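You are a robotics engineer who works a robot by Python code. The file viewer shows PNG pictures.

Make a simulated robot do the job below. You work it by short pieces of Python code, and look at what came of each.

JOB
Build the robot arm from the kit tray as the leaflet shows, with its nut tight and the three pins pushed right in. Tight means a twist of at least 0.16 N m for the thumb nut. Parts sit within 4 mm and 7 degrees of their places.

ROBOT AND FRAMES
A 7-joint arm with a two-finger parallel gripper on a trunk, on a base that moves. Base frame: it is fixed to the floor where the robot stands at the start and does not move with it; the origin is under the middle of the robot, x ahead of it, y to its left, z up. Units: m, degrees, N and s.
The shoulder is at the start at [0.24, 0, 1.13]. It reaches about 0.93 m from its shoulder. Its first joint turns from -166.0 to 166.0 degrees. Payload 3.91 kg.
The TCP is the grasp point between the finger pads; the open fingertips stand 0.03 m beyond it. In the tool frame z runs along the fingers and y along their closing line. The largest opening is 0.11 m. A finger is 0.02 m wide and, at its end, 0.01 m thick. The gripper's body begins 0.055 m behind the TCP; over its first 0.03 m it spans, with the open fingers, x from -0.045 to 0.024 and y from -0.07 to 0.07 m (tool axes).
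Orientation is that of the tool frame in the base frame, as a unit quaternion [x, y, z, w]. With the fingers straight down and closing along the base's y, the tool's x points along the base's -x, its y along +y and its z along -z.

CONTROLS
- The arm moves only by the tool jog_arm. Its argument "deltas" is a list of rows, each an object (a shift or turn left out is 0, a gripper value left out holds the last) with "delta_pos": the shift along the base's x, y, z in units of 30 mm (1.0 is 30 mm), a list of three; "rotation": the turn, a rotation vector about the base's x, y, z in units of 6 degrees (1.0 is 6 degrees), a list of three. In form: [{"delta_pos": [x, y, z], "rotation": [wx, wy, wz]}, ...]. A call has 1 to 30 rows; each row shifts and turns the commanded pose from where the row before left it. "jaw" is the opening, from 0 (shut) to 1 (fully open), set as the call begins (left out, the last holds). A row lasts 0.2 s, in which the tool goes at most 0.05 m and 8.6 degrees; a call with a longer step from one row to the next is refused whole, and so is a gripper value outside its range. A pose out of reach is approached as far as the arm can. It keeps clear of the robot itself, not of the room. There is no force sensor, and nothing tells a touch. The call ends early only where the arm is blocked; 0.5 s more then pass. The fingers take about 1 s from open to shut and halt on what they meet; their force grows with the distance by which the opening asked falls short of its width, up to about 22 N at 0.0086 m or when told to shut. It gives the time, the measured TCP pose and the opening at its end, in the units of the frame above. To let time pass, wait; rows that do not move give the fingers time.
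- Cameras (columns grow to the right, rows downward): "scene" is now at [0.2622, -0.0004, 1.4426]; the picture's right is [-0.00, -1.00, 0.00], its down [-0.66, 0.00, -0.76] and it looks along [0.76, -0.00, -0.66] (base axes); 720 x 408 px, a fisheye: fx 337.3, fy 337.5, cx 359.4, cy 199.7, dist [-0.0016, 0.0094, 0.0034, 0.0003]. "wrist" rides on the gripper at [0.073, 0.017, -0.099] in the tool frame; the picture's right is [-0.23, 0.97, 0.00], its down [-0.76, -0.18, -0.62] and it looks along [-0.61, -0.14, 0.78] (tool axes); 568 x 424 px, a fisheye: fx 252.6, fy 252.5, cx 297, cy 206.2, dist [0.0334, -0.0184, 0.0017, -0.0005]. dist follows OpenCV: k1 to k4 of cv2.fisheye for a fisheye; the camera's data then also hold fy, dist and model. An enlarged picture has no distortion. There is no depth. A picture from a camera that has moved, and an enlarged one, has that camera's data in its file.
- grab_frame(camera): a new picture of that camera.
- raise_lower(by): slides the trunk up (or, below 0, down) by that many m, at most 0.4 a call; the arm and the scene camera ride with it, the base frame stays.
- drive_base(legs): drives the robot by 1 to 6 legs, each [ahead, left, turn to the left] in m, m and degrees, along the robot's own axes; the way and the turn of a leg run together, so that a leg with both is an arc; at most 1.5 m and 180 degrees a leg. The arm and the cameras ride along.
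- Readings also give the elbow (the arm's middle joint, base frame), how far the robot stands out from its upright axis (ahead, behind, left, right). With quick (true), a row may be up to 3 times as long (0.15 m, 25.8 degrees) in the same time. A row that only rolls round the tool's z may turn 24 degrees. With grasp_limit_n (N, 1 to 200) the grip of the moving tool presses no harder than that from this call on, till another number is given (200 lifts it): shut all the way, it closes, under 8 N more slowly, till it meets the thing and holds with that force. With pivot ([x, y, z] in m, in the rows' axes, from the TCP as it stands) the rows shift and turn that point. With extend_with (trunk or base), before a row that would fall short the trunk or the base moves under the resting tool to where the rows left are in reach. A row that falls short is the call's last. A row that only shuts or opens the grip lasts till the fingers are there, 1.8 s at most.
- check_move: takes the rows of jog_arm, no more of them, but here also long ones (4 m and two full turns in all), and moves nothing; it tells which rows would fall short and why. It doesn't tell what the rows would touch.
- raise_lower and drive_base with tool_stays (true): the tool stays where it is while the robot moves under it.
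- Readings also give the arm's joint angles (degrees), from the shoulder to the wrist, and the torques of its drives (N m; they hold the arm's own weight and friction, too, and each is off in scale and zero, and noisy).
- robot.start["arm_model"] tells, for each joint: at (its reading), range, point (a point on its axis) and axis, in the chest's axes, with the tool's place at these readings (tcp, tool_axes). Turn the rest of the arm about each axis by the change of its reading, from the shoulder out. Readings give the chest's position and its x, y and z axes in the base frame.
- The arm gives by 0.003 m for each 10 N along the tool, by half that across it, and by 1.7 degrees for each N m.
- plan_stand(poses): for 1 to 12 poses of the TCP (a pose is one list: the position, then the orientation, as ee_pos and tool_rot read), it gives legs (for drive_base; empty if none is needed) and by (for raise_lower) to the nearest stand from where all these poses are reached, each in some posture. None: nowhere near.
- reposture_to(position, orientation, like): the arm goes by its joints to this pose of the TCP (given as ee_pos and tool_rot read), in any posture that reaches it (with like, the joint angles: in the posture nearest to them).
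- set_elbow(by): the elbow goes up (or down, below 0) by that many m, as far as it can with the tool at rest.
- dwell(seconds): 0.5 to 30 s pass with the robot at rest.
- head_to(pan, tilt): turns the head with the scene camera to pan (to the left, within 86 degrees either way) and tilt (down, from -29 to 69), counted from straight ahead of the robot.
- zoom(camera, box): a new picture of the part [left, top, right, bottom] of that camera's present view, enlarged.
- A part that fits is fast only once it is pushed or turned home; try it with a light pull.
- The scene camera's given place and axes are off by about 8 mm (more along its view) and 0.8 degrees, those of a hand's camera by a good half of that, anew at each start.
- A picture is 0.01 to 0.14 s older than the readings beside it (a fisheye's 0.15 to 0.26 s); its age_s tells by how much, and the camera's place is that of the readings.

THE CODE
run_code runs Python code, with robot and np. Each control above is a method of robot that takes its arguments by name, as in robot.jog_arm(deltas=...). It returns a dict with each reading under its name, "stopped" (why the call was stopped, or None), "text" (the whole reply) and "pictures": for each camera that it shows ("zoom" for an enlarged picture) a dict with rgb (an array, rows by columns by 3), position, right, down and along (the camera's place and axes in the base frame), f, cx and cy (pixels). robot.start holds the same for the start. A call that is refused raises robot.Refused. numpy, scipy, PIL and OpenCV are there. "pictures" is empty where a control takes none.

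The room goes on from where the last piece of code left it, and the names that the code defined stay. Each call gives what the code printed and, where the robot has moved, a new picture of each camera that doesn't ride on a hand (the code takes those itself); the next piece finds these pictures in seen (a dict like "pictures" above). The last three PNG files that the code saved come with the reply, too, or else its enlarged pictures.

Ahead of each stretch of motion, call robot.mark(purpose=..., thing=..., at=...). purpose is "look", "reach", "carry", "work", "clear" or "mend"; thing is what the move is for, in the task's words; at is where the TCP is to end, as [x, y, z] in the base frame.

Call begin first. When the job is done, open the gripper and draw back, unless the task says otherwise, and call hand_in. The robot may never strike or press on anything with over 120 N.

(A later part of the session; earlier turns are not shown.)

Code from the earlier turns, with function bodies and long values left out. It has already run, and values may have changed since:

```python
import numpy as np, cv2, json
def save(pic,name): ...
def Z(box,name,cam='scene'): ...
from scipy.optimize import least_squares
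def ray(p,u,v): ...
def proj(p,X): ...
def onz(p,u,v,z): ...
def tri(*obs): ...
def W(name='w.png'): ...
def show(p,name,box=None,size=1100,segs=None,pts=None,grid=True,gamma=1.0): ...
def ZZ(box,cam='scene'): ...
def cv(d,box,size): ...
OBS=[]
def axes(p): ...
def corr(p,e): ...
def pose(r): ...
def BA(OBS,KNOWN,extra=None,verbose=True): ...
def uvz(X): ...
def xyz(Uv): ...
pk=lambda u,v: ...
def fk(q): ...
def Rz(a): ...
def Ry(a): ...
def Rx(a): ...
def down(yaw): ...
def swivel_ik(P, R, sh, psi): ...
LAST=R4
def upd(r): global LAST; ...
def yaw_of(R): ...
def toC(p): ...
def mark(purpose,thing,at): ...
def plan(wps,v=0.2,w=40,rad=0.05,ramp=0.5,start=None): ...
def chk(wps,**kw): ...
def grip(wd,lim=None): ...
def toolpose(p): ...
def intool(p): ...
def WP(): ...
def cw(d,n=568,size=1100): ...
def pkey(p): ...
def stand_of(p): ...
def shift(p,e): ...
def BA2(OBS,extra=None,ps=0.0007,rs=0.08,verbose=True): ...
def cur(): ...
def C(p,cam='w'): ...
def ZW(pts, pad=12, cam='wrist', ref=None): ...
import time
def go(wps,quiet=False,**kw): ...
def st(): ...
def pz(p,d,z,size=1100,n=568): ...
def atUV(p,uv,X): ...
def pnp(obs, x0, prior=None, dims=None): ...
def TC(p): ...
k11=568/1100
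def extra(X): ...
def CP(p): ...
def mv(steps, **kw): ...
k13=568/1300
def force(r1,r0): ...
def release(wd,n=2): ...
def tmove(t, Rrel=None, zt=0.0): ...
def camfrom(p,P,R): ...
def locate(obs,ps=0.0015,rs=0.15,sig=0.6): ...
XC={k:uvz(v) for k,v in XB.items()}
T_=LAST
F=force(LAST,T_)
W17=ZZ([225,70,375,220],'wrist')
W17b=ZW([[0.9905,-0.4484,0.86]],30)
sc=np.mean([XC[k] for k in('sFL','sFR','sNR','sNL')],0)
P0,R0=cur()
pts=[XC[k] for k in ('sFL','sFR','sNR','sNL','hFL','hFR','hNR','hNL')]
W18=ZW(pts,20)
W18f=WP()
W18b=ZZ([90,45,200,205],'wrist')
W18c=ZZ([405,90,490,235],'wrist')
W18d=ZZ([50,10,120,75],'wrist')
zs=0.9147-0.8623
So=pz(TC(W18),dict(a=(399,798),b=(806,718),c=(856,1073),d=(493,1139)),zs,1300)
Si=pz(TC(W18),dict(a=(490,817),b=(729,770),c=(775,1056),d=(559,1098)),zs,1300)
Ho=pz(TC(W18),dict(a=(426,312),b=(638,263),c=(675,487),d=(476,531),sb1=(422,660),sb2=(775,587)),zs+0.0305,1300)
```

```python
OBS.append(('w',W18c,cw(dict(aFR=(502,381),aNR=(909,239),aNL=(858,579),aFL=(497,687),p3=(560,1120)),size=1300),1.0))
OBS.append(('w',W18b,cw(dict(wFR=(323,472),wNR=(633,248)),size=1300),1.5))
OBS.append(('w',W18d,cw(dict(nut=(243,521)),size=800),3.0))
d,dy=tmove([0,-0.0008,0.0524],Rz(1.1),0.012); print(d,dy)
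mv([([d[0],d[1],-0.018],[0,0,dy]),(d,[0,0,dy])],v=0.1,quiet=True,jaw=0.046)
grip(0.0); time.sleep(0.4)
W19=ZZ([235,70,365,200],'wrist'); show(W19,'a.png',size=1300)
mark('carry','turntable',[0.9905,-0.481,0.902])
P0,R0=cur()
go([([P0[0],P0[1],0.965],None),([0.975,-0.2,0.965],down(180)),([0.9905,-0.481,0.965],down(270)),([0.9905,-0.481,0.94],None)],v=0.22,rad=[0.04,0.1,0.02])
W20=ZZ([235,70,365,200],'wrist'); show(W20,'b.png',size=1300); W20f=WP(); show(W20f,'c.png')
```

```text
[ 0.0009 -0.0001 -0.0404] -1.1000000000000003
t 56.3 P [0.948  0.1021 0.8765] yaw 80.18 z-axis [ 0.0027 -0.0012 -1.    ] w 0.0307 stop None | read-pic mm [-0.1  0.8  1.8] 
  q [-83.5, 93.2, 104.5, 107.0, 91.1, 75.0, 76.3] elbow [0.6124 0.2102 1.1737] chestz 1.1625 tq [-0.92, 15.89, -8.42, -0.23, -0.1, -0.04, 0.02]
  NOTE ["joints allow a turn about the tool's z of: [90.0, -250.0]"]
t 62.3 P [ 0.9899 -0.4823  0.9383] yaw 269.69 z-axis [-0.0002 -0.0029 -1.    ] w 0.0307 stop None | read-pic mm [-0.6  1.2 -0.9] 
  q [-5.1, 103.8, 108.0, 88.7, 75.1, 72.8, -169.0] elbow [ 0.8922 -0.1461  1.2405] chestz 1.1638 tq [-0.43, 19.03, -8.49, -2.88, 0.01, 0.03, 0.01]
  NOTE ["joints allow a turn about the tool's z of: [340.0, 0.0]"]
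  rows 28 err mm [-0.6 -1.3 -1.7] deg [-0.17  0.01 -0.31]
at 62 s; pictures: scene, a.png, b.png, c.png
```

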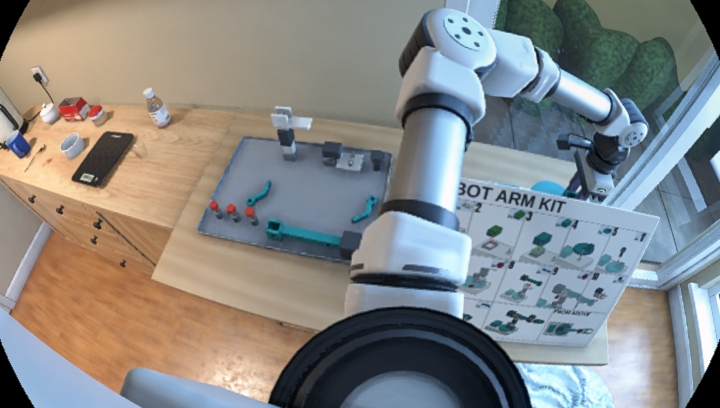

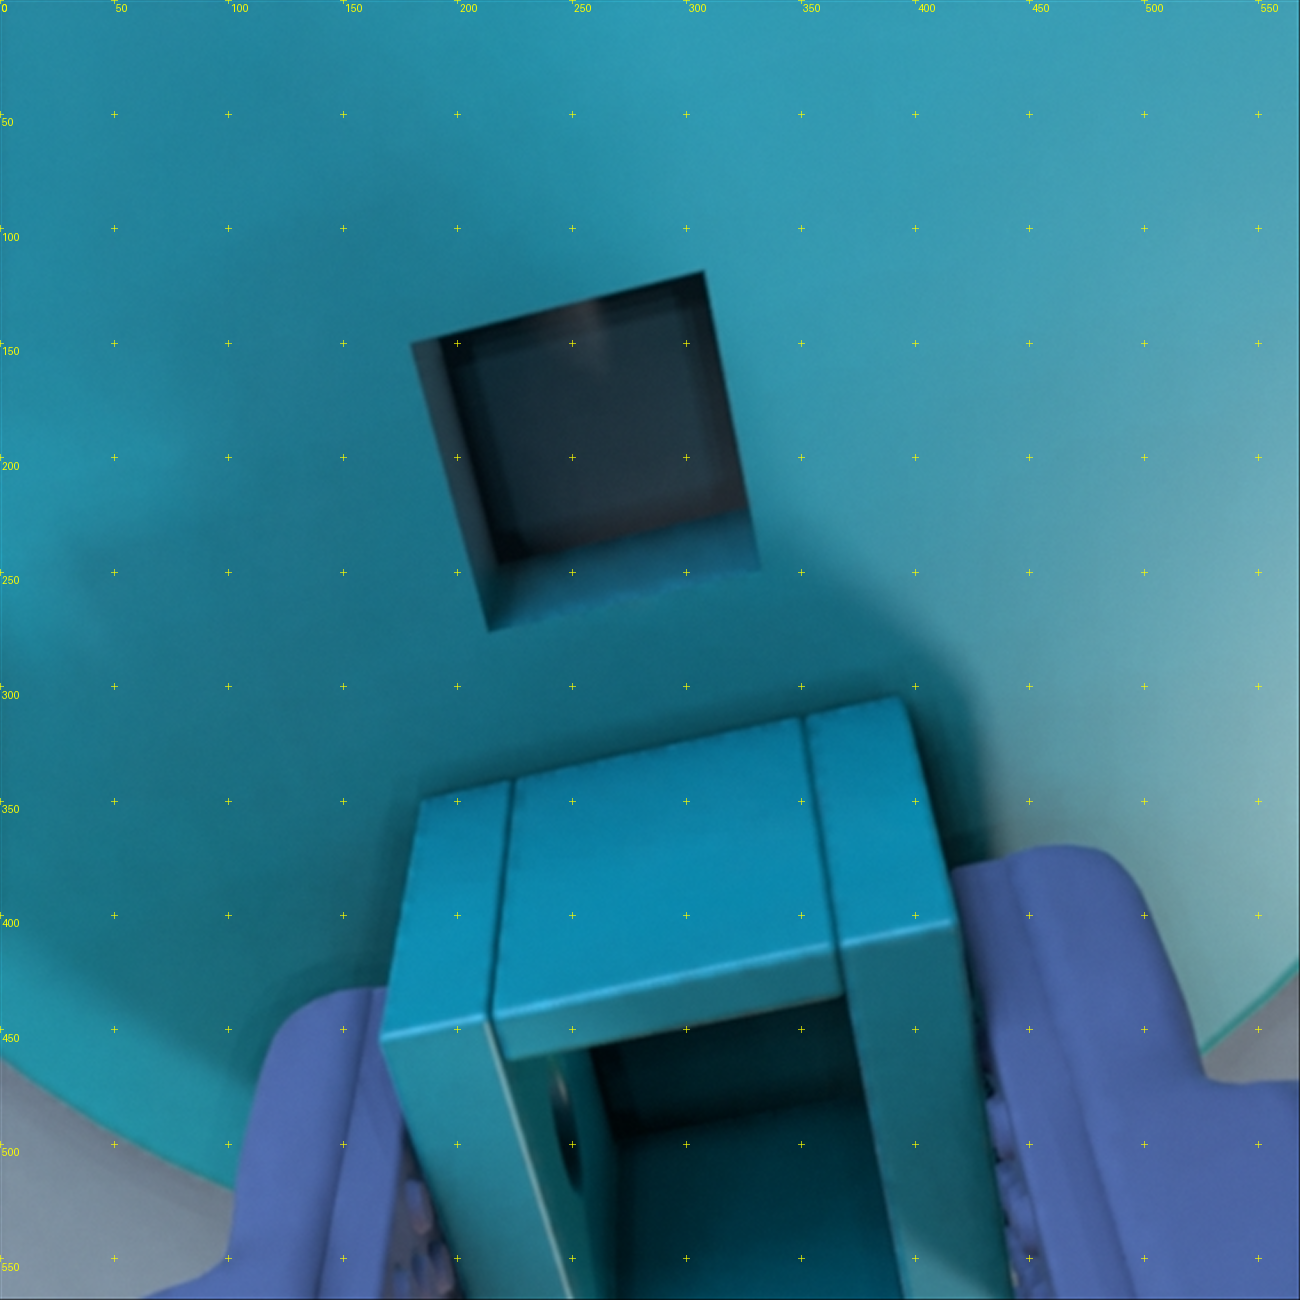

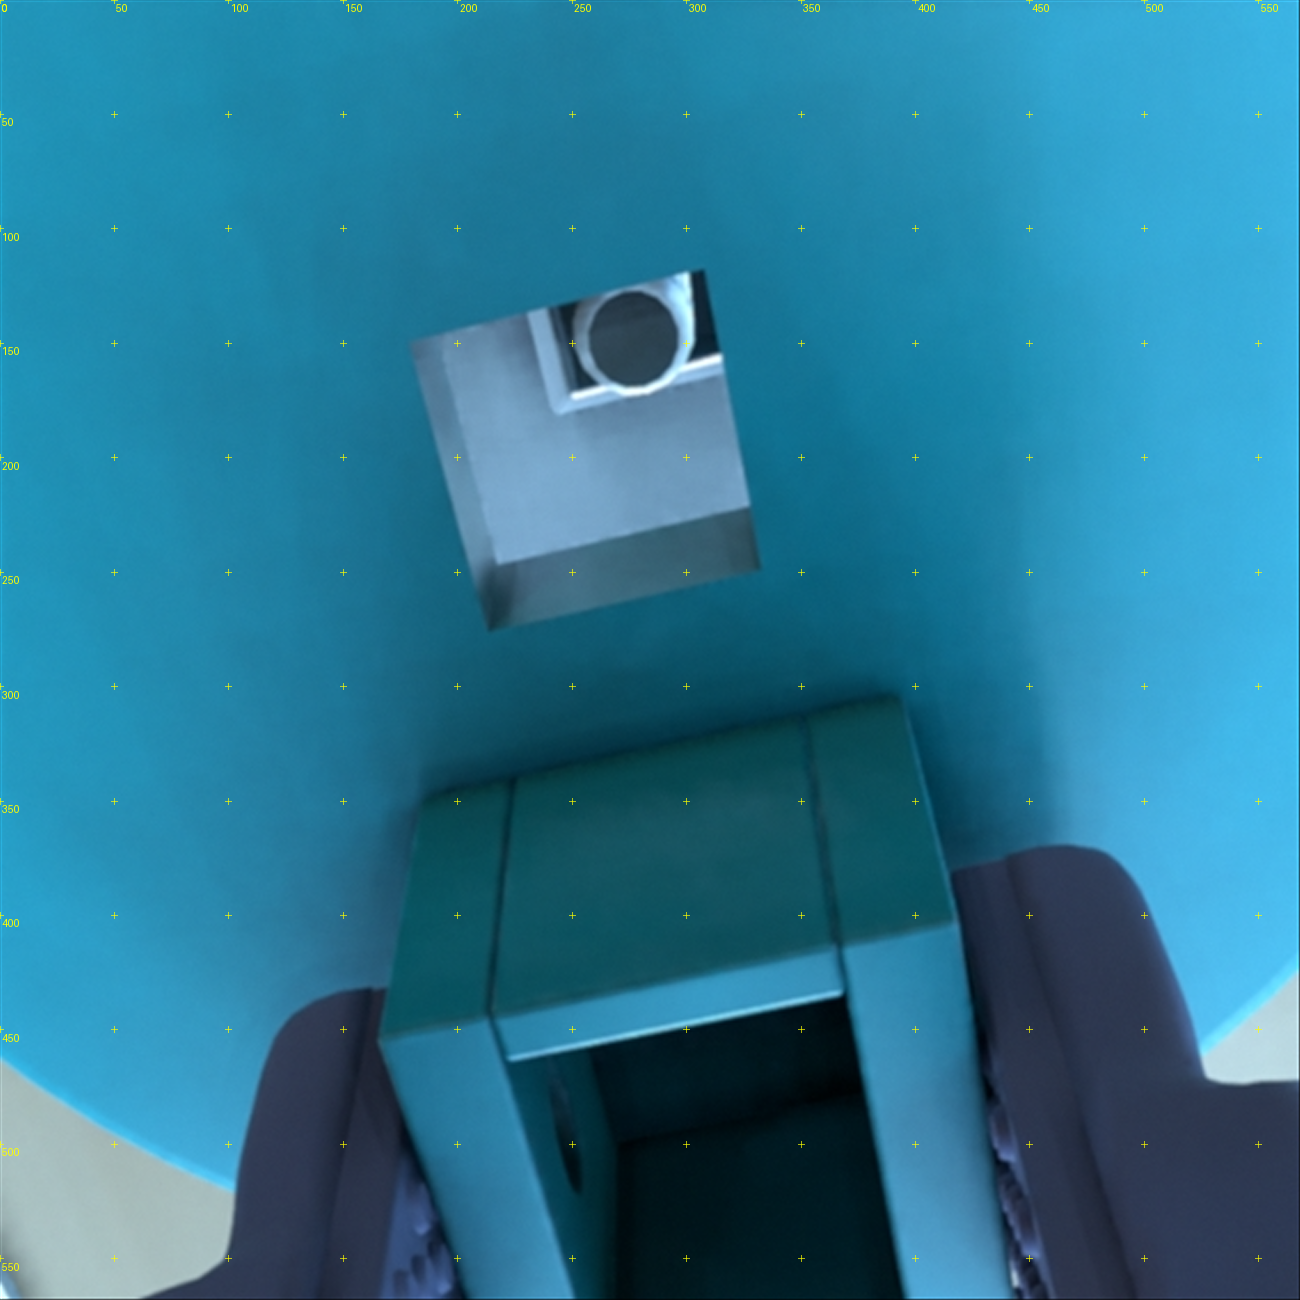

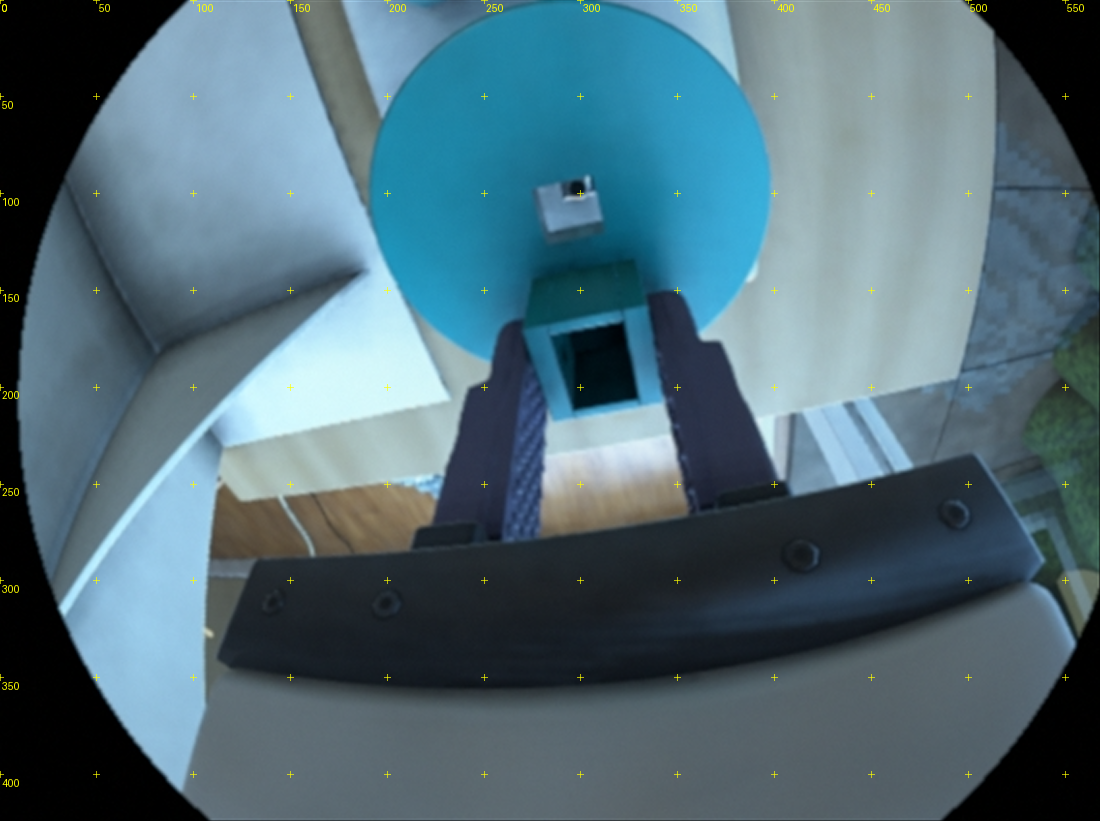

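```python
hs=0.00835
tD,RDk=pnp([(TC(W20),[(hs,-hs,0),(hs,hs,0),(-hs,hs,0),(-hs,-hs,0),(-hs,-hs,0.01),(-hs,hs,0.01),(-0.0176,-0.0152,-0.0305),(-0.0176,0.0152,-0.0305),(-0.0176,-0.0152,0),(-0.0176,0.0152,0)],np.array([(411,342),(705,269),(760,570),(488,631),(497,564),(749,506),(380,1040),(956,919),(421,799),(901,694)])*k13)],[0.0326,0,0.0435,0,0,0],prior=[1,1,0.001,0.5,0.5,2])
P,R=cur()
for dz in (-0.001,0,0.001):
    print('stud',onz(TC(W20),634*k13,339*k13,P[2]-0.8734+dz))
def onV(p,u,v,V):
    o,d=ray(p,u,v); return o+d*(V-o[1])/d[1]
W20g=ZZ([10,120,200,330],'wrist'); show(C(W20g),'a.png',size=1200)
for uv in [(366,271),(200,430),(63,613),(157,351),(55,560)]: print(uv,onV(C(W20f),uv[0]*k11,uv[1]*k11,-0.471))
print(onz(C(W20f),450*k11,400*k11,0.8206),onV(C(W20f),206*k11,700*k11,-0.555),onV(C(W20f),221*k11,447*k11,-0.555))
```

```text
t [ 0.0333 -0.      0.0423] drot [0.23 0.26 0.08] res [-0.3 -0.2 -0.6 -0.3  0.2 -1.4  0.1 -0.8 -0.5  3.4  1.7  2.6  0.1 -0.3  0.2  1.4  0.3 -2.4 -1.1 -2.1] sd [0.11 0.05 0.29] [0.18 0.2  0.18]
stud [0.0339 0.0026 0.0639]
stud [0.0336 0.0026 0.0649]
stud [0.0334 0.0025 0.0659]
(366, 271) [ 0.8843 -0.471   0.8239]
(200, 430) [ 0.8563 -0.471   0.9305]
(63, 613) [ 0.8367 -0.471   1.0067]
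(157, 351) [ 0.7027 -0.471   0.8185]
(55, 560) [ 0.8015 -0.471   0.988 ]
[ 0.8944 -0.5561  0.8206] [ 0.81  -0.555  0.998] [ 0.704  -0.555   0.8221]
at 62 s; pictures: a.png
```

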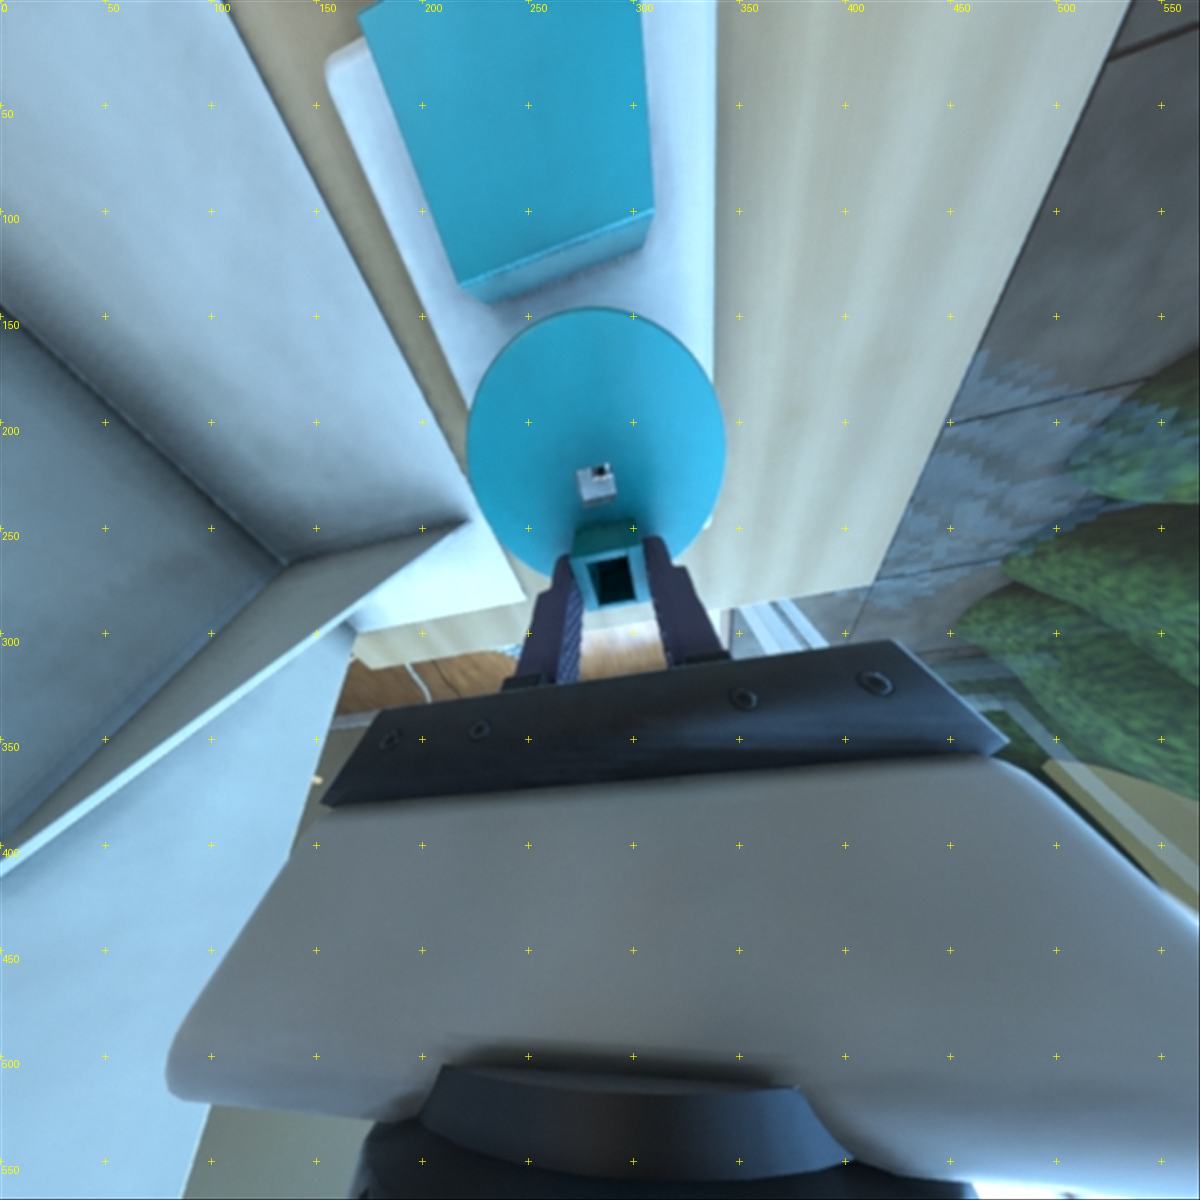

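```python
T_=LAST
mv([([0.0026,0.0005,-0.008],[0,0,0.2]),([0.0026,0.0005,-0.021],[0,0,0.2])],v=0.04,rad=0.004)
W21=ZZ([260,75,330,145],'wrist'); show(W21,'a.png',size=1100)
```

```text
t 63.9 P [ 0.9935 -0.4796  0.9177] yaw 270.17 z-axis [-0.001  -0.0045 -1.    ] w 0.0307 stop None | read-pic mm [ 1.4 -0.6  0.8] 
  q [-4.7, 102.2, 109.4, 87.8, 76.3, 71.4, -169.0] elbow [ 0.8937 -0.1486  1.2283] chestz 1.1637 tq [-0.23, 19.46, -8.37, -2.38, 0.06, -0.03, -0.05]
  NOTE ["joints allow a turn about the tool's z of: [340.0, 0.0]"]
  rows 6 err mm [1.  2.2 0.4] deg [-0.09  0.05  0.27]
at 64 s; pictures: scene, a.png
```

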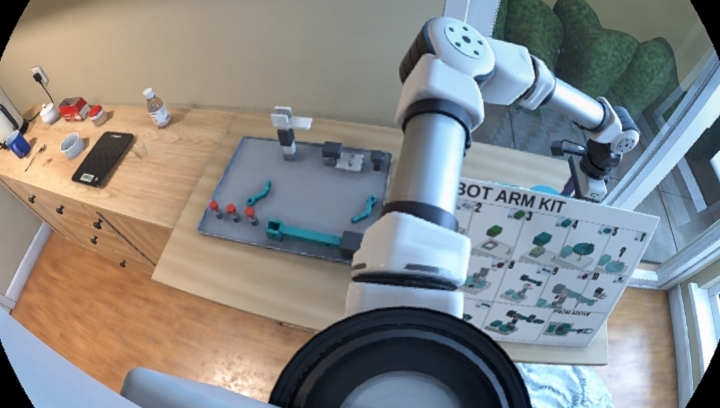

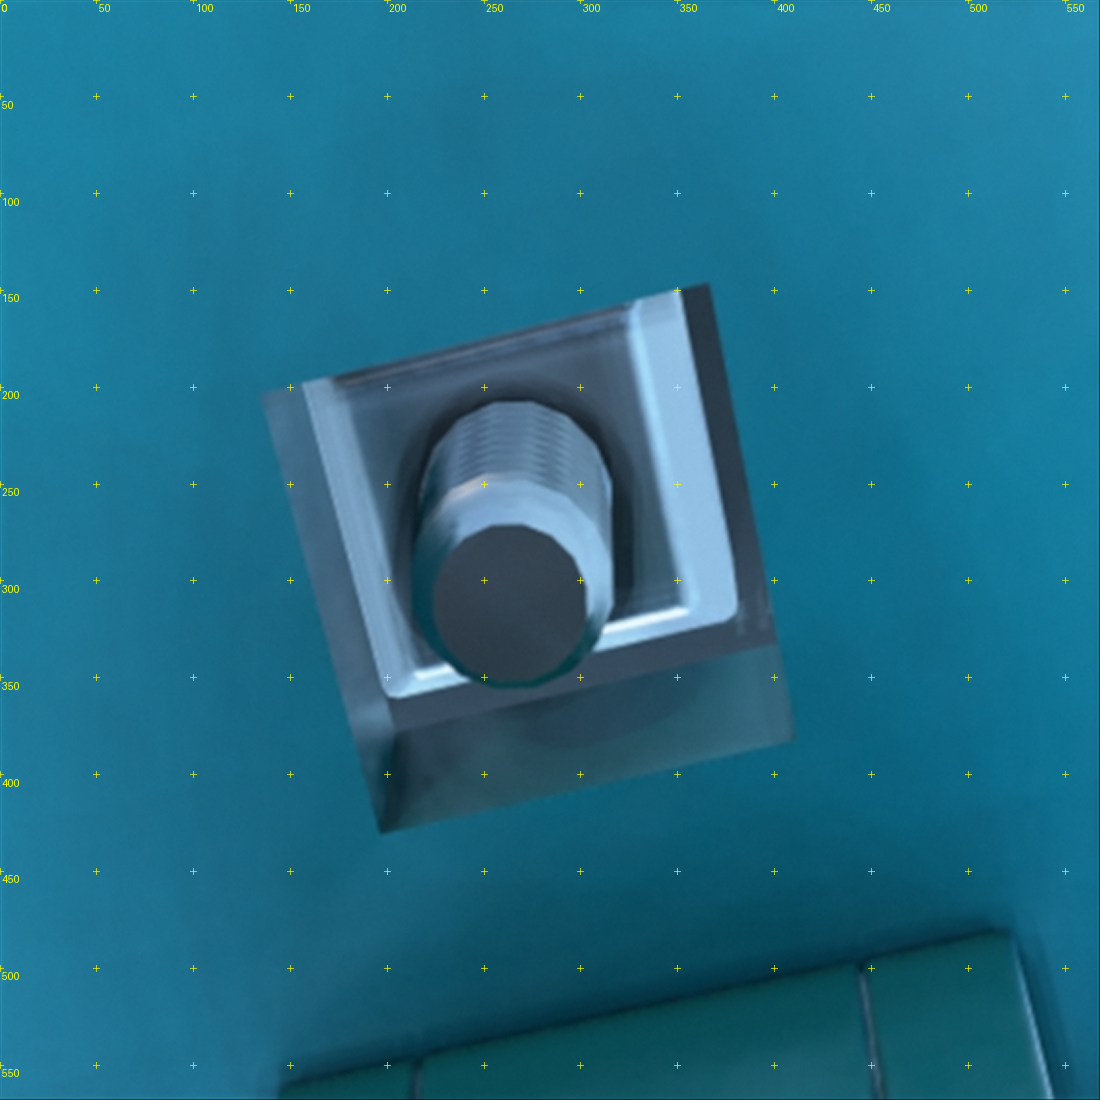

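```python
Hh=pz(TC(W21),dict(a=(262,394),b=(709,282),c=(796,740),d=(382,833)),0.0435); hc=np.mean(list(Hh.values()),0)
sp=pz(TC(W21),dict(s=(510,603)),0.0441)['s']; print(hc,sp-hc)
pz(TC(W21),dict(q1=(417,676),q2=(687,609)),0.0588)
P,R=cur(); d=R@np.r_[(sp-hc)[:2],0]; print(d)
mv([([d[0],d[1],-0.002],None),([d[0],d[1],-0.0165],None)],v=0.02,rad=0.001); print(force(LAST,T_))
W22=ZZ([260,75,330,145],'wrist'); show(W22,'a.png',size=1100); W22f=WP(); show(W22f,'b.png')
```

```text
a [ 0.0414 -0.0086  0.0435]
  b [0.0414 0.0083 0.0435]
  c [0.0245 0.0083 0.0435]
  d [ 0.0245 -0.0085  0.0435]
  s [ 0.0319 -0.0015  0.0441]
[ 0.033  -0.0001  0.0435] [-0.0011 -0.0013  0.0006]
  q1 [ 0.0256 -0.0075  0.0588]
  q2 [0.0257 0.0045 0.0588]
[-0.0013 -0.0011  0.    ]
t 65.3 P [ 0.9924 -0.4819  0.9044] yaw 270.07 z-axis [-0.0034  0.0006 -1.    ] w 0.0307 stop None | read-pic mm [-0.8 -0.   0.3] 
  q [-4.2, 101.1, 110.4, 87.4, 77.1, 70.6, -169.3] elbow [ 0.8953 -0.1526  1.2235] chestz 1.1639 tq [-0.15, 17.35, -6.95, -2.08, 0.18, -0.06, -0.05]
  NOTE ["joints allow a turn about the tool's z of: [340.0, 0.0]"]
  rows 7 err mm [ 0.3 -1.2  3.2] deg [ 0.29  0.13 -0.1 ]
[ 1.03  0.09  4.52  0.03  0.4  -0.06]
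at 65 s; pictures: scene, a.png, b.png
```

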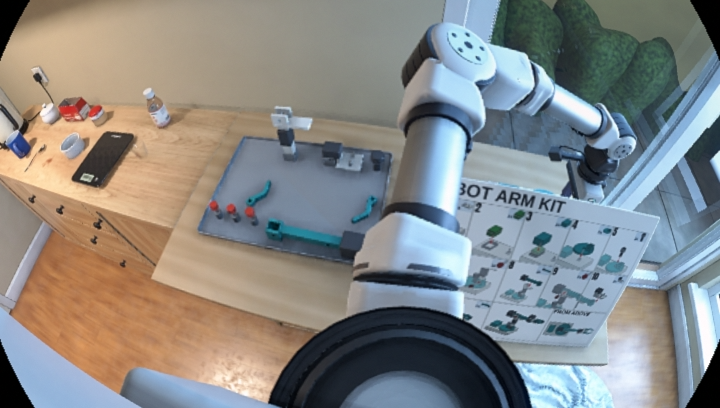

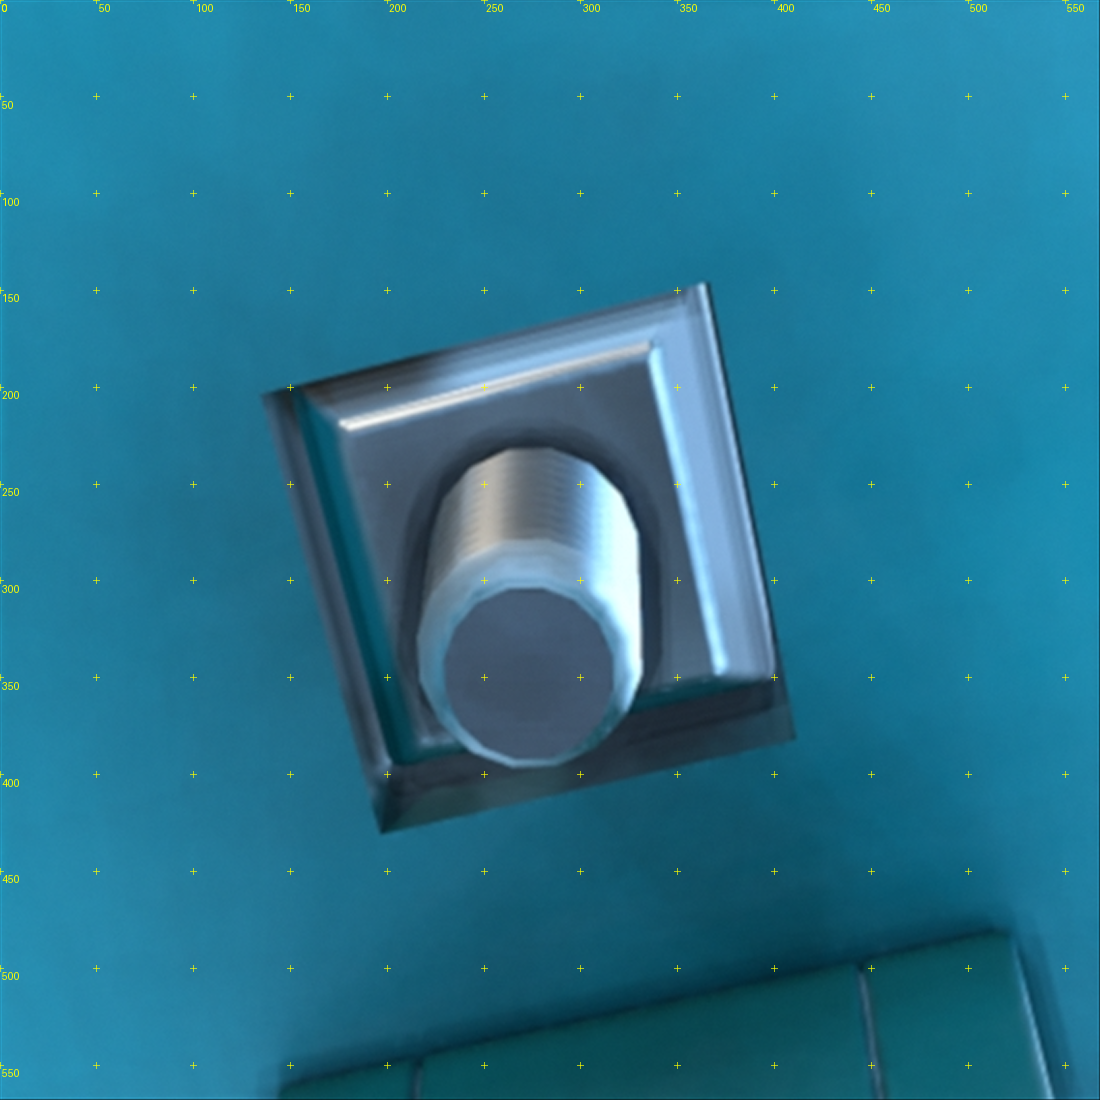

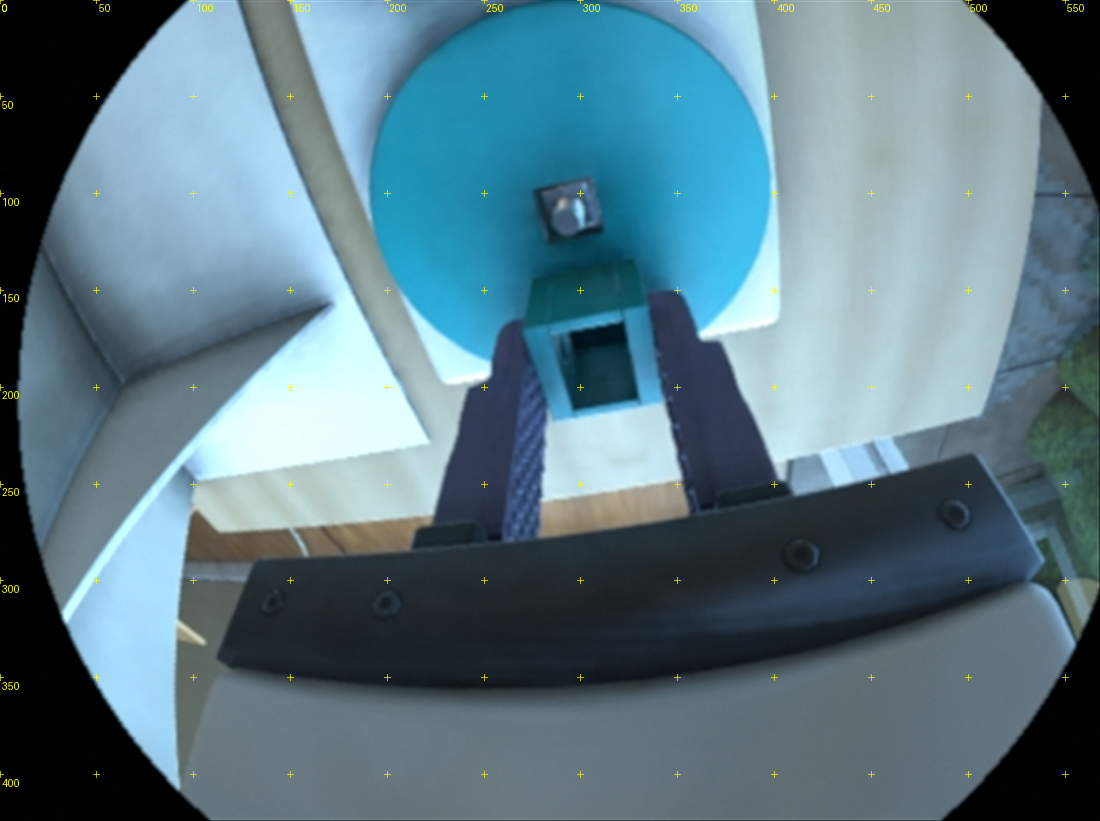

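```python
mark('clear','turntable',[0.991,-0.481,0.96])
release(0.048)
nut=XC['nut']; mark('reach','thumb nut',[nut[0],nut[1],0.887])
P0,R0=cur()
go([([P0[0],P0[1],0.955],None),([nut[0],nut[1],0.955],down(265)),([nut[0],nut[1],0.92],None)],v=0.22,rad=[0.03,0.03])
W23=ZW([nut,nut-[0,0,0.048]],35); show(C(W23),'a.png',pts=[nut,nut-[0,0,0.048]],size=1100); W23f=WP(); show(W23f,'b.png')
```

```text
t 69.7 P [ 1.055  -0.046   0.9185] yaw 265.07 z-axis [ 0.0026 -0.0013 -1.    ] w 0.0478 stop None | read-pic mm [2.7 1.  0.2] 
  q [-56.2, 104.5, 109.5, 97.4, 77.3, 69.2, -121.7] elbow [0.7641 0.1303 1.2421] chestz 1.1638 tq [-0.83, 17.54, -8.13, -1.95, 0.07, -0.13, -0.05]
  NOTE ["joints allow a turn about the tool's z of: [290.0, -60.0]"]
  rows 15 err mm [-2.2  2.7 -1.5] deg [-0.08 -0.15  0.07]
at 70 s; pictures: scene, a.png, b.png
```

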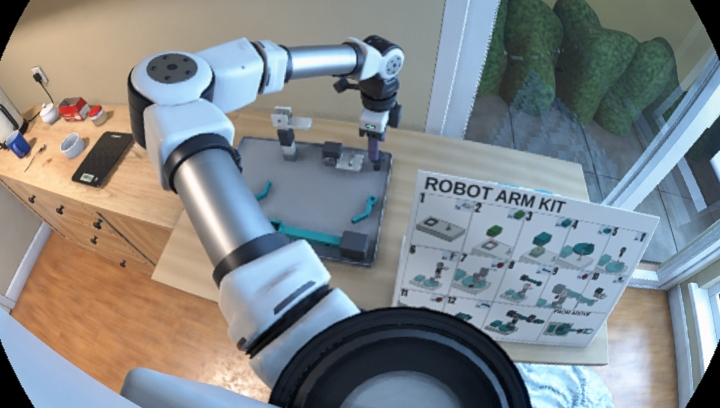

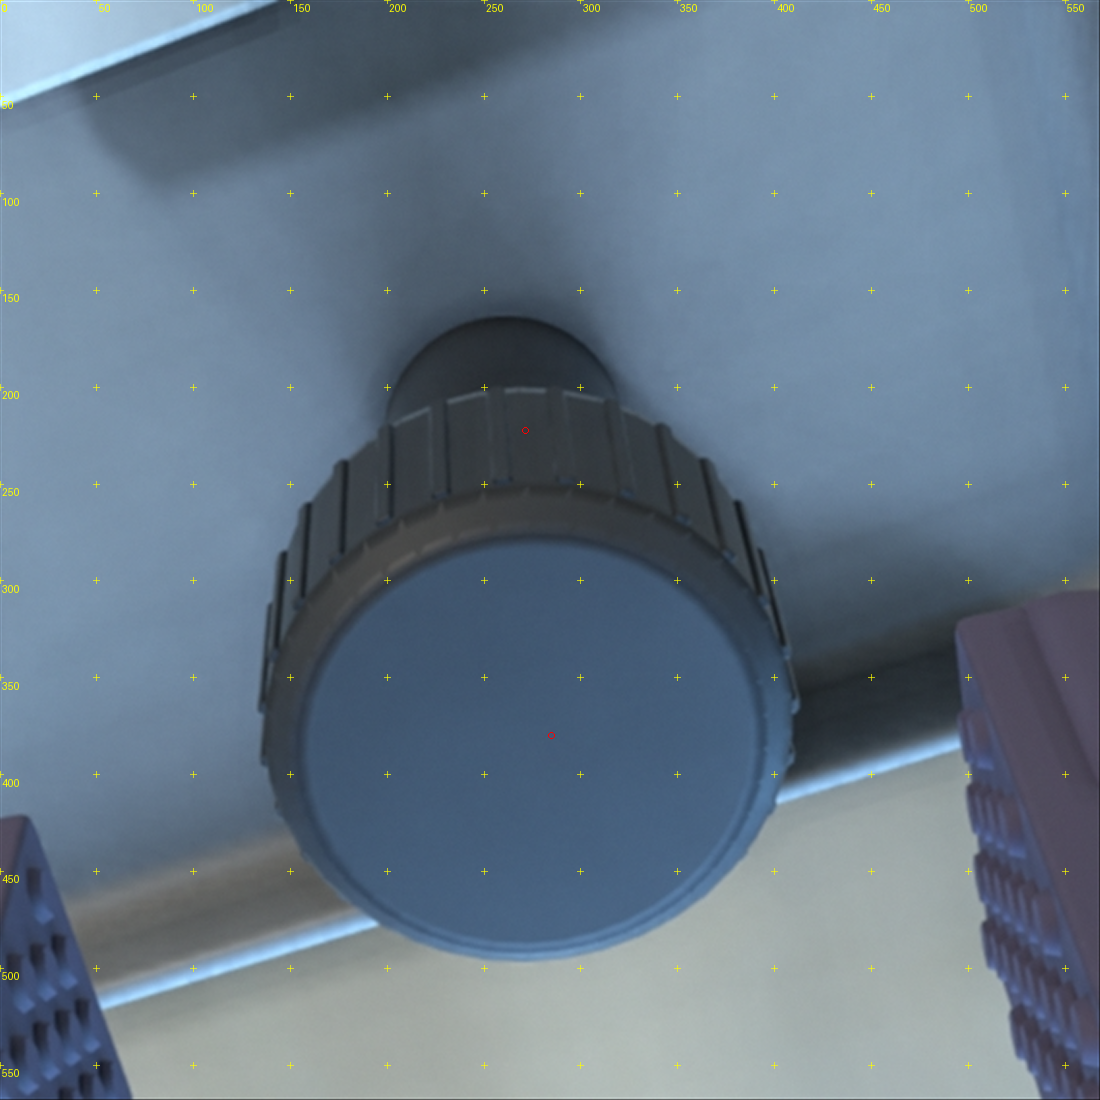

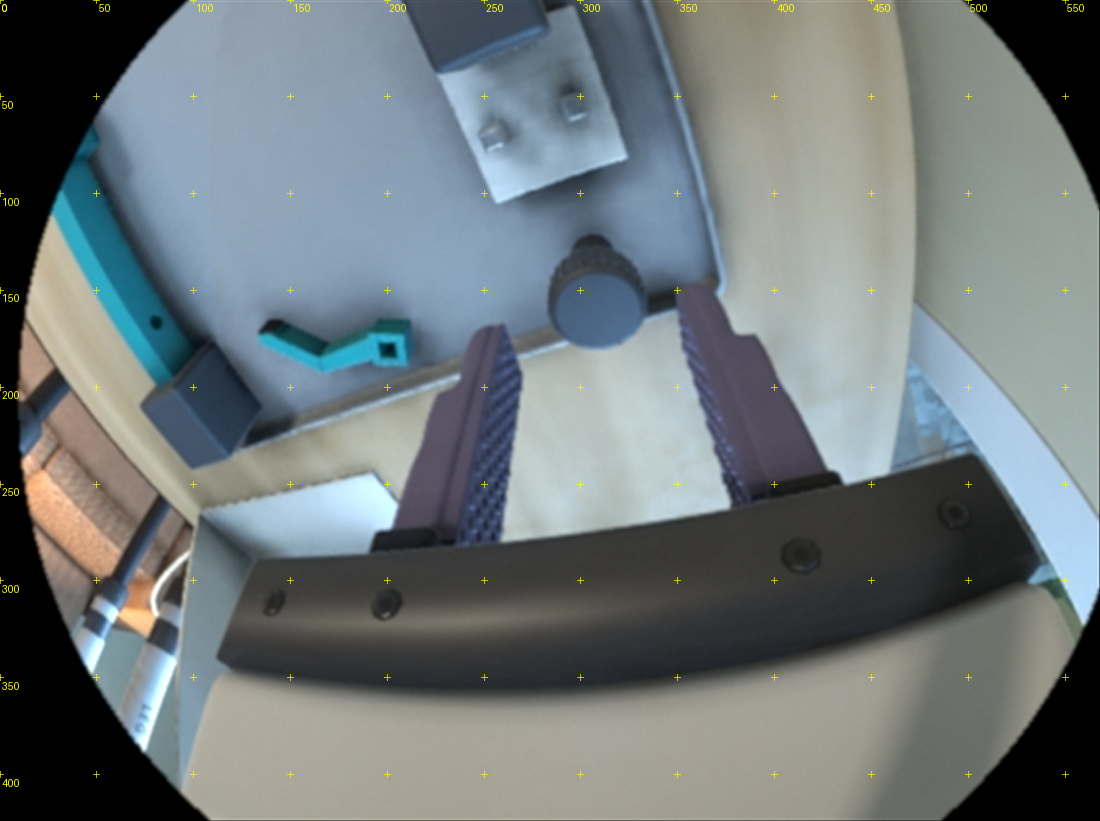

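```python
def circ(p,uvs,z,k=k11,r=None):
    X=np.array([onz(p,u*k,v*k,z) for u,v in uvs])[:,:2]
    s=least_squares(lambda x:np.r_[np.linalg.norm(X-x[:2],axis=1)-x[2],[] if r is None else [(x[2]-r)*10]],np.r_[X.mean(0),0.01]); print('  circle z',z,s.x,'res mm',(s.fun*1e3).round(2)); return s.x
for z in (0.0484,0.0494,0.0504):
    c1=circ(TC(W23),[(303,750),(762,740),(530,541),(530,944)],z)
    c2=circ(TC(W23),[(506,316),(388,410),(616,390),(430,347),(580,343)],z+0.0478)
circ(TC(W23),[(525,389),(390,424),(662,424)],0.0494+0.013)
W23b=ZZ([120,140,225,215],'wrist'); W23c=ZZ([200,0,335,115],'wrist'); show(W23c,'a.png'); show(W23b,'b.png')
```

```text
circle z 0.0484 [-0.0029  0.001   0.0135] res mm [ 0.15  0.15 -0.15 -0.14]
  circle z 0.09620000000000001 [-0.0021  0.0006  0.0088] res mm [ 0.12  0.05 -0.   -0.12 -0.05]
  circle z 0.0494 [-0.0034  0.0009  0.0136] res mm [ 0.15  0.15 -0.16 -0.14]
  circle z 0.09720000000000001 [-0.0024  0.0005  0.0089] res mm [ 0.12  0.05 -0.   -0.12 -0.05]
  circle z 0.0504 [-0.0039  0.0008  0.0137] res mm [ 0.15  0.15 -0.16 -0.14]
  circle z 0.09820000000000001 [-0.0028  0.0005  0.0089] res mm [ 0.12  0.05 -0.   -0.12 -0.05]
  circle z 0.0624 [-0.0027  0.0007  0.0168] res mm [0. 0. 0.]
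at 70 s; pictures: a.png, b.png
```

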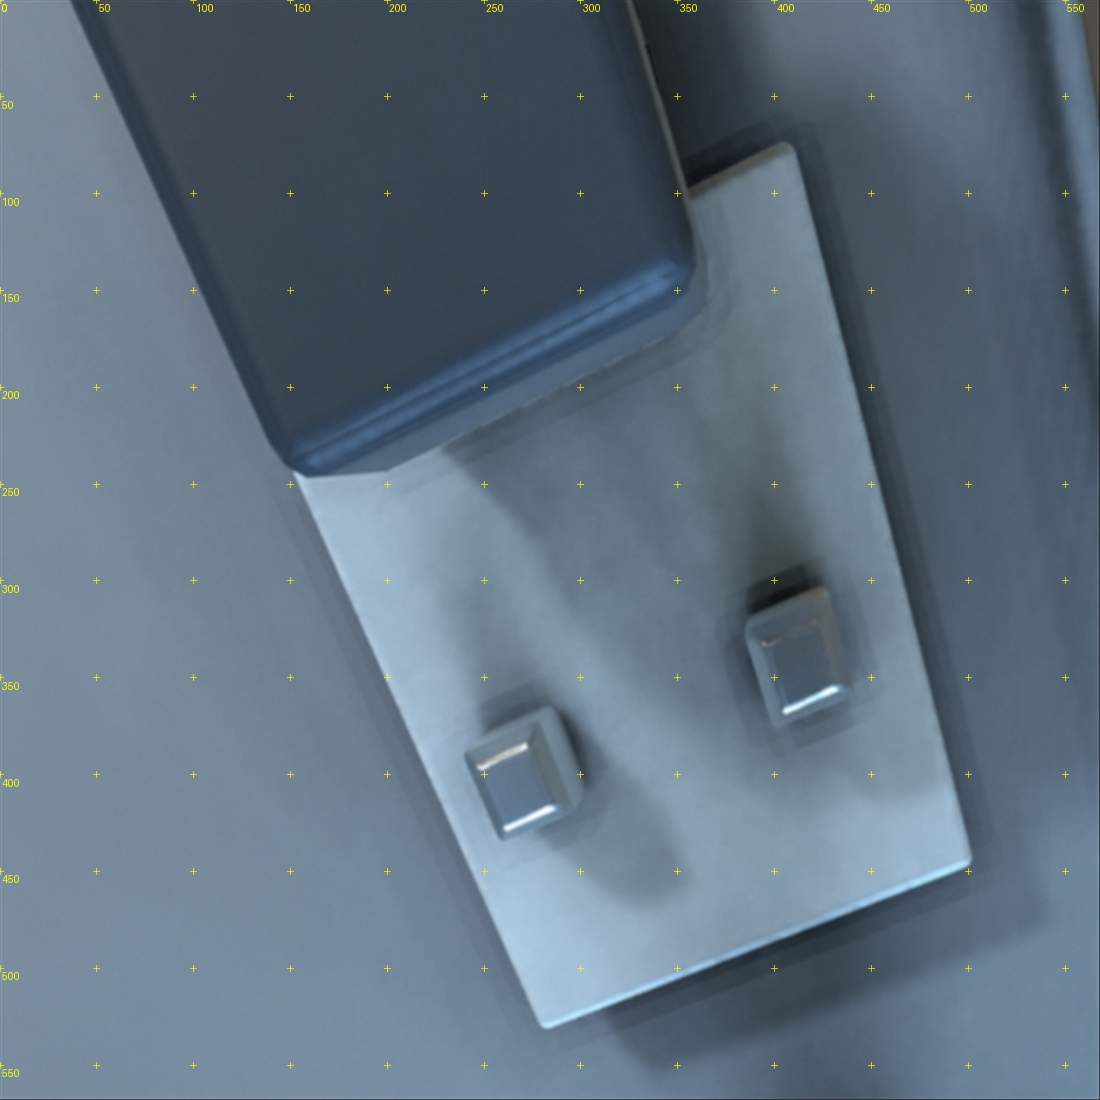

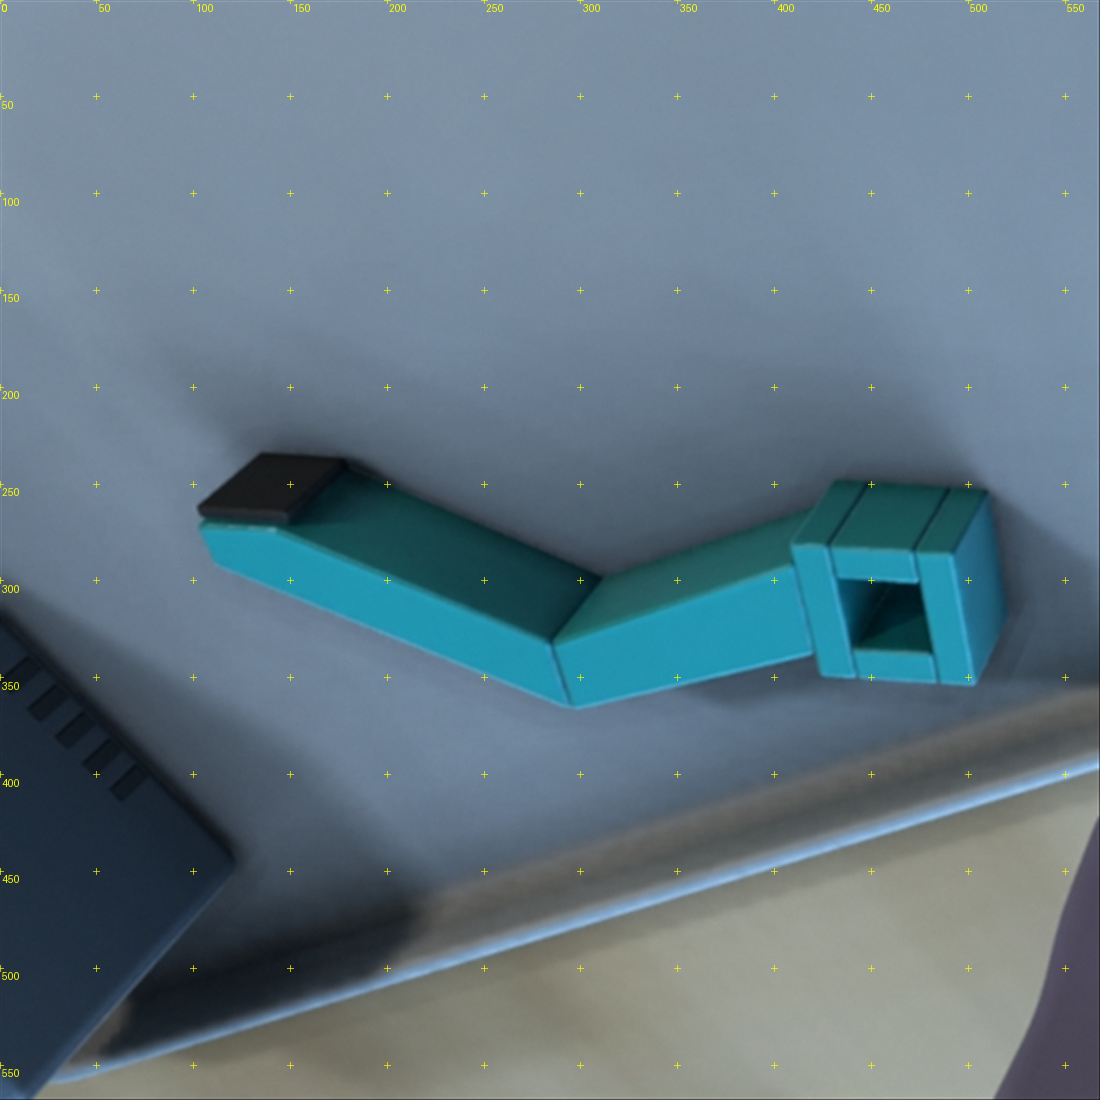

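```python
OBS.append(('w',W23c,cw(dict(wNR=(543,1028),wFR=(972,862))),1.5))
OBS.append(('w',W23b,cw(dict(fR=(887,615))),1.0))
d,dy=tmove([-0.0027,0.0007,0.049],None,0.018); print(d)
mv([([d[0],d[1],-0.014],None),(d,None)],v=0.08,quiet=True,rad=0.01)
grip(0.0); time.sleep(0.4)
W24=ZZ([260,110,370,220],'wrist'); show(W24,'a.png')
mark('carry','thumb nut',[0.9905,-0.4484,0.935])
P0,R0=cur()
go([([P0[0],P0[1],0.975],None),([0.9905,-0.4484,0.975],down(268)),([0.9905,-0.4484,0.952],None)],v=0.22,rad=[0.05,0.02])
W25=ZZ([250,80,380,210],'wrist'); show(W25,'b.png',size=1300)
```

```text
[ 0.0005 -0.0028 -0.031 ]
t 72.1 P [ 1.0577 -0.0497  0.8892] yaw 265.02 z-axis [ 0.0057 -0.0025 -1.    ] w 0.0307 stop None | read-pic mm [ 0.2 -1.  -0.3] 
  q [-54.7, 102.1, 111.9, 96.6, 79.7, 67.0, -122.7] elbow [0.7724 0.1251 1.228 ] chestz 1.1638 tq [-0.65, 17.94, -7.92, -1.79, 0.01, -0.03, 0.02]
  NOTE ["joints allow a turn about the tool's z of: [290.0, -50.0]"]
t 75.3 P [ 0.9905 -0.4526  0.9492] yaw 267.68 z-axis [-0.0005  0.0042 -1.    ] w 0.0307 stop None | read-pic mm [-1.4  1.1 -0.8] 
  q [-9.3, 106.8, 107.9, 92.8, 73.2, 72.3, -166.1] elbow [ 0.8899 -0.1237  1.2551] chestz 1.1616 tq [-0.58, 18.17, -7.89, -2.65, 0.06, -0.08, 0.02]
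  NOTE ["joints allow a turn about the tool's z of: [340.0, -10.0]"]
  rows 14 err mm [ 0.  -4.2 -2.8] deg [ 0.24  0.03 -0.32]
at 75 s; pictures: scene, a.png, b.png
```

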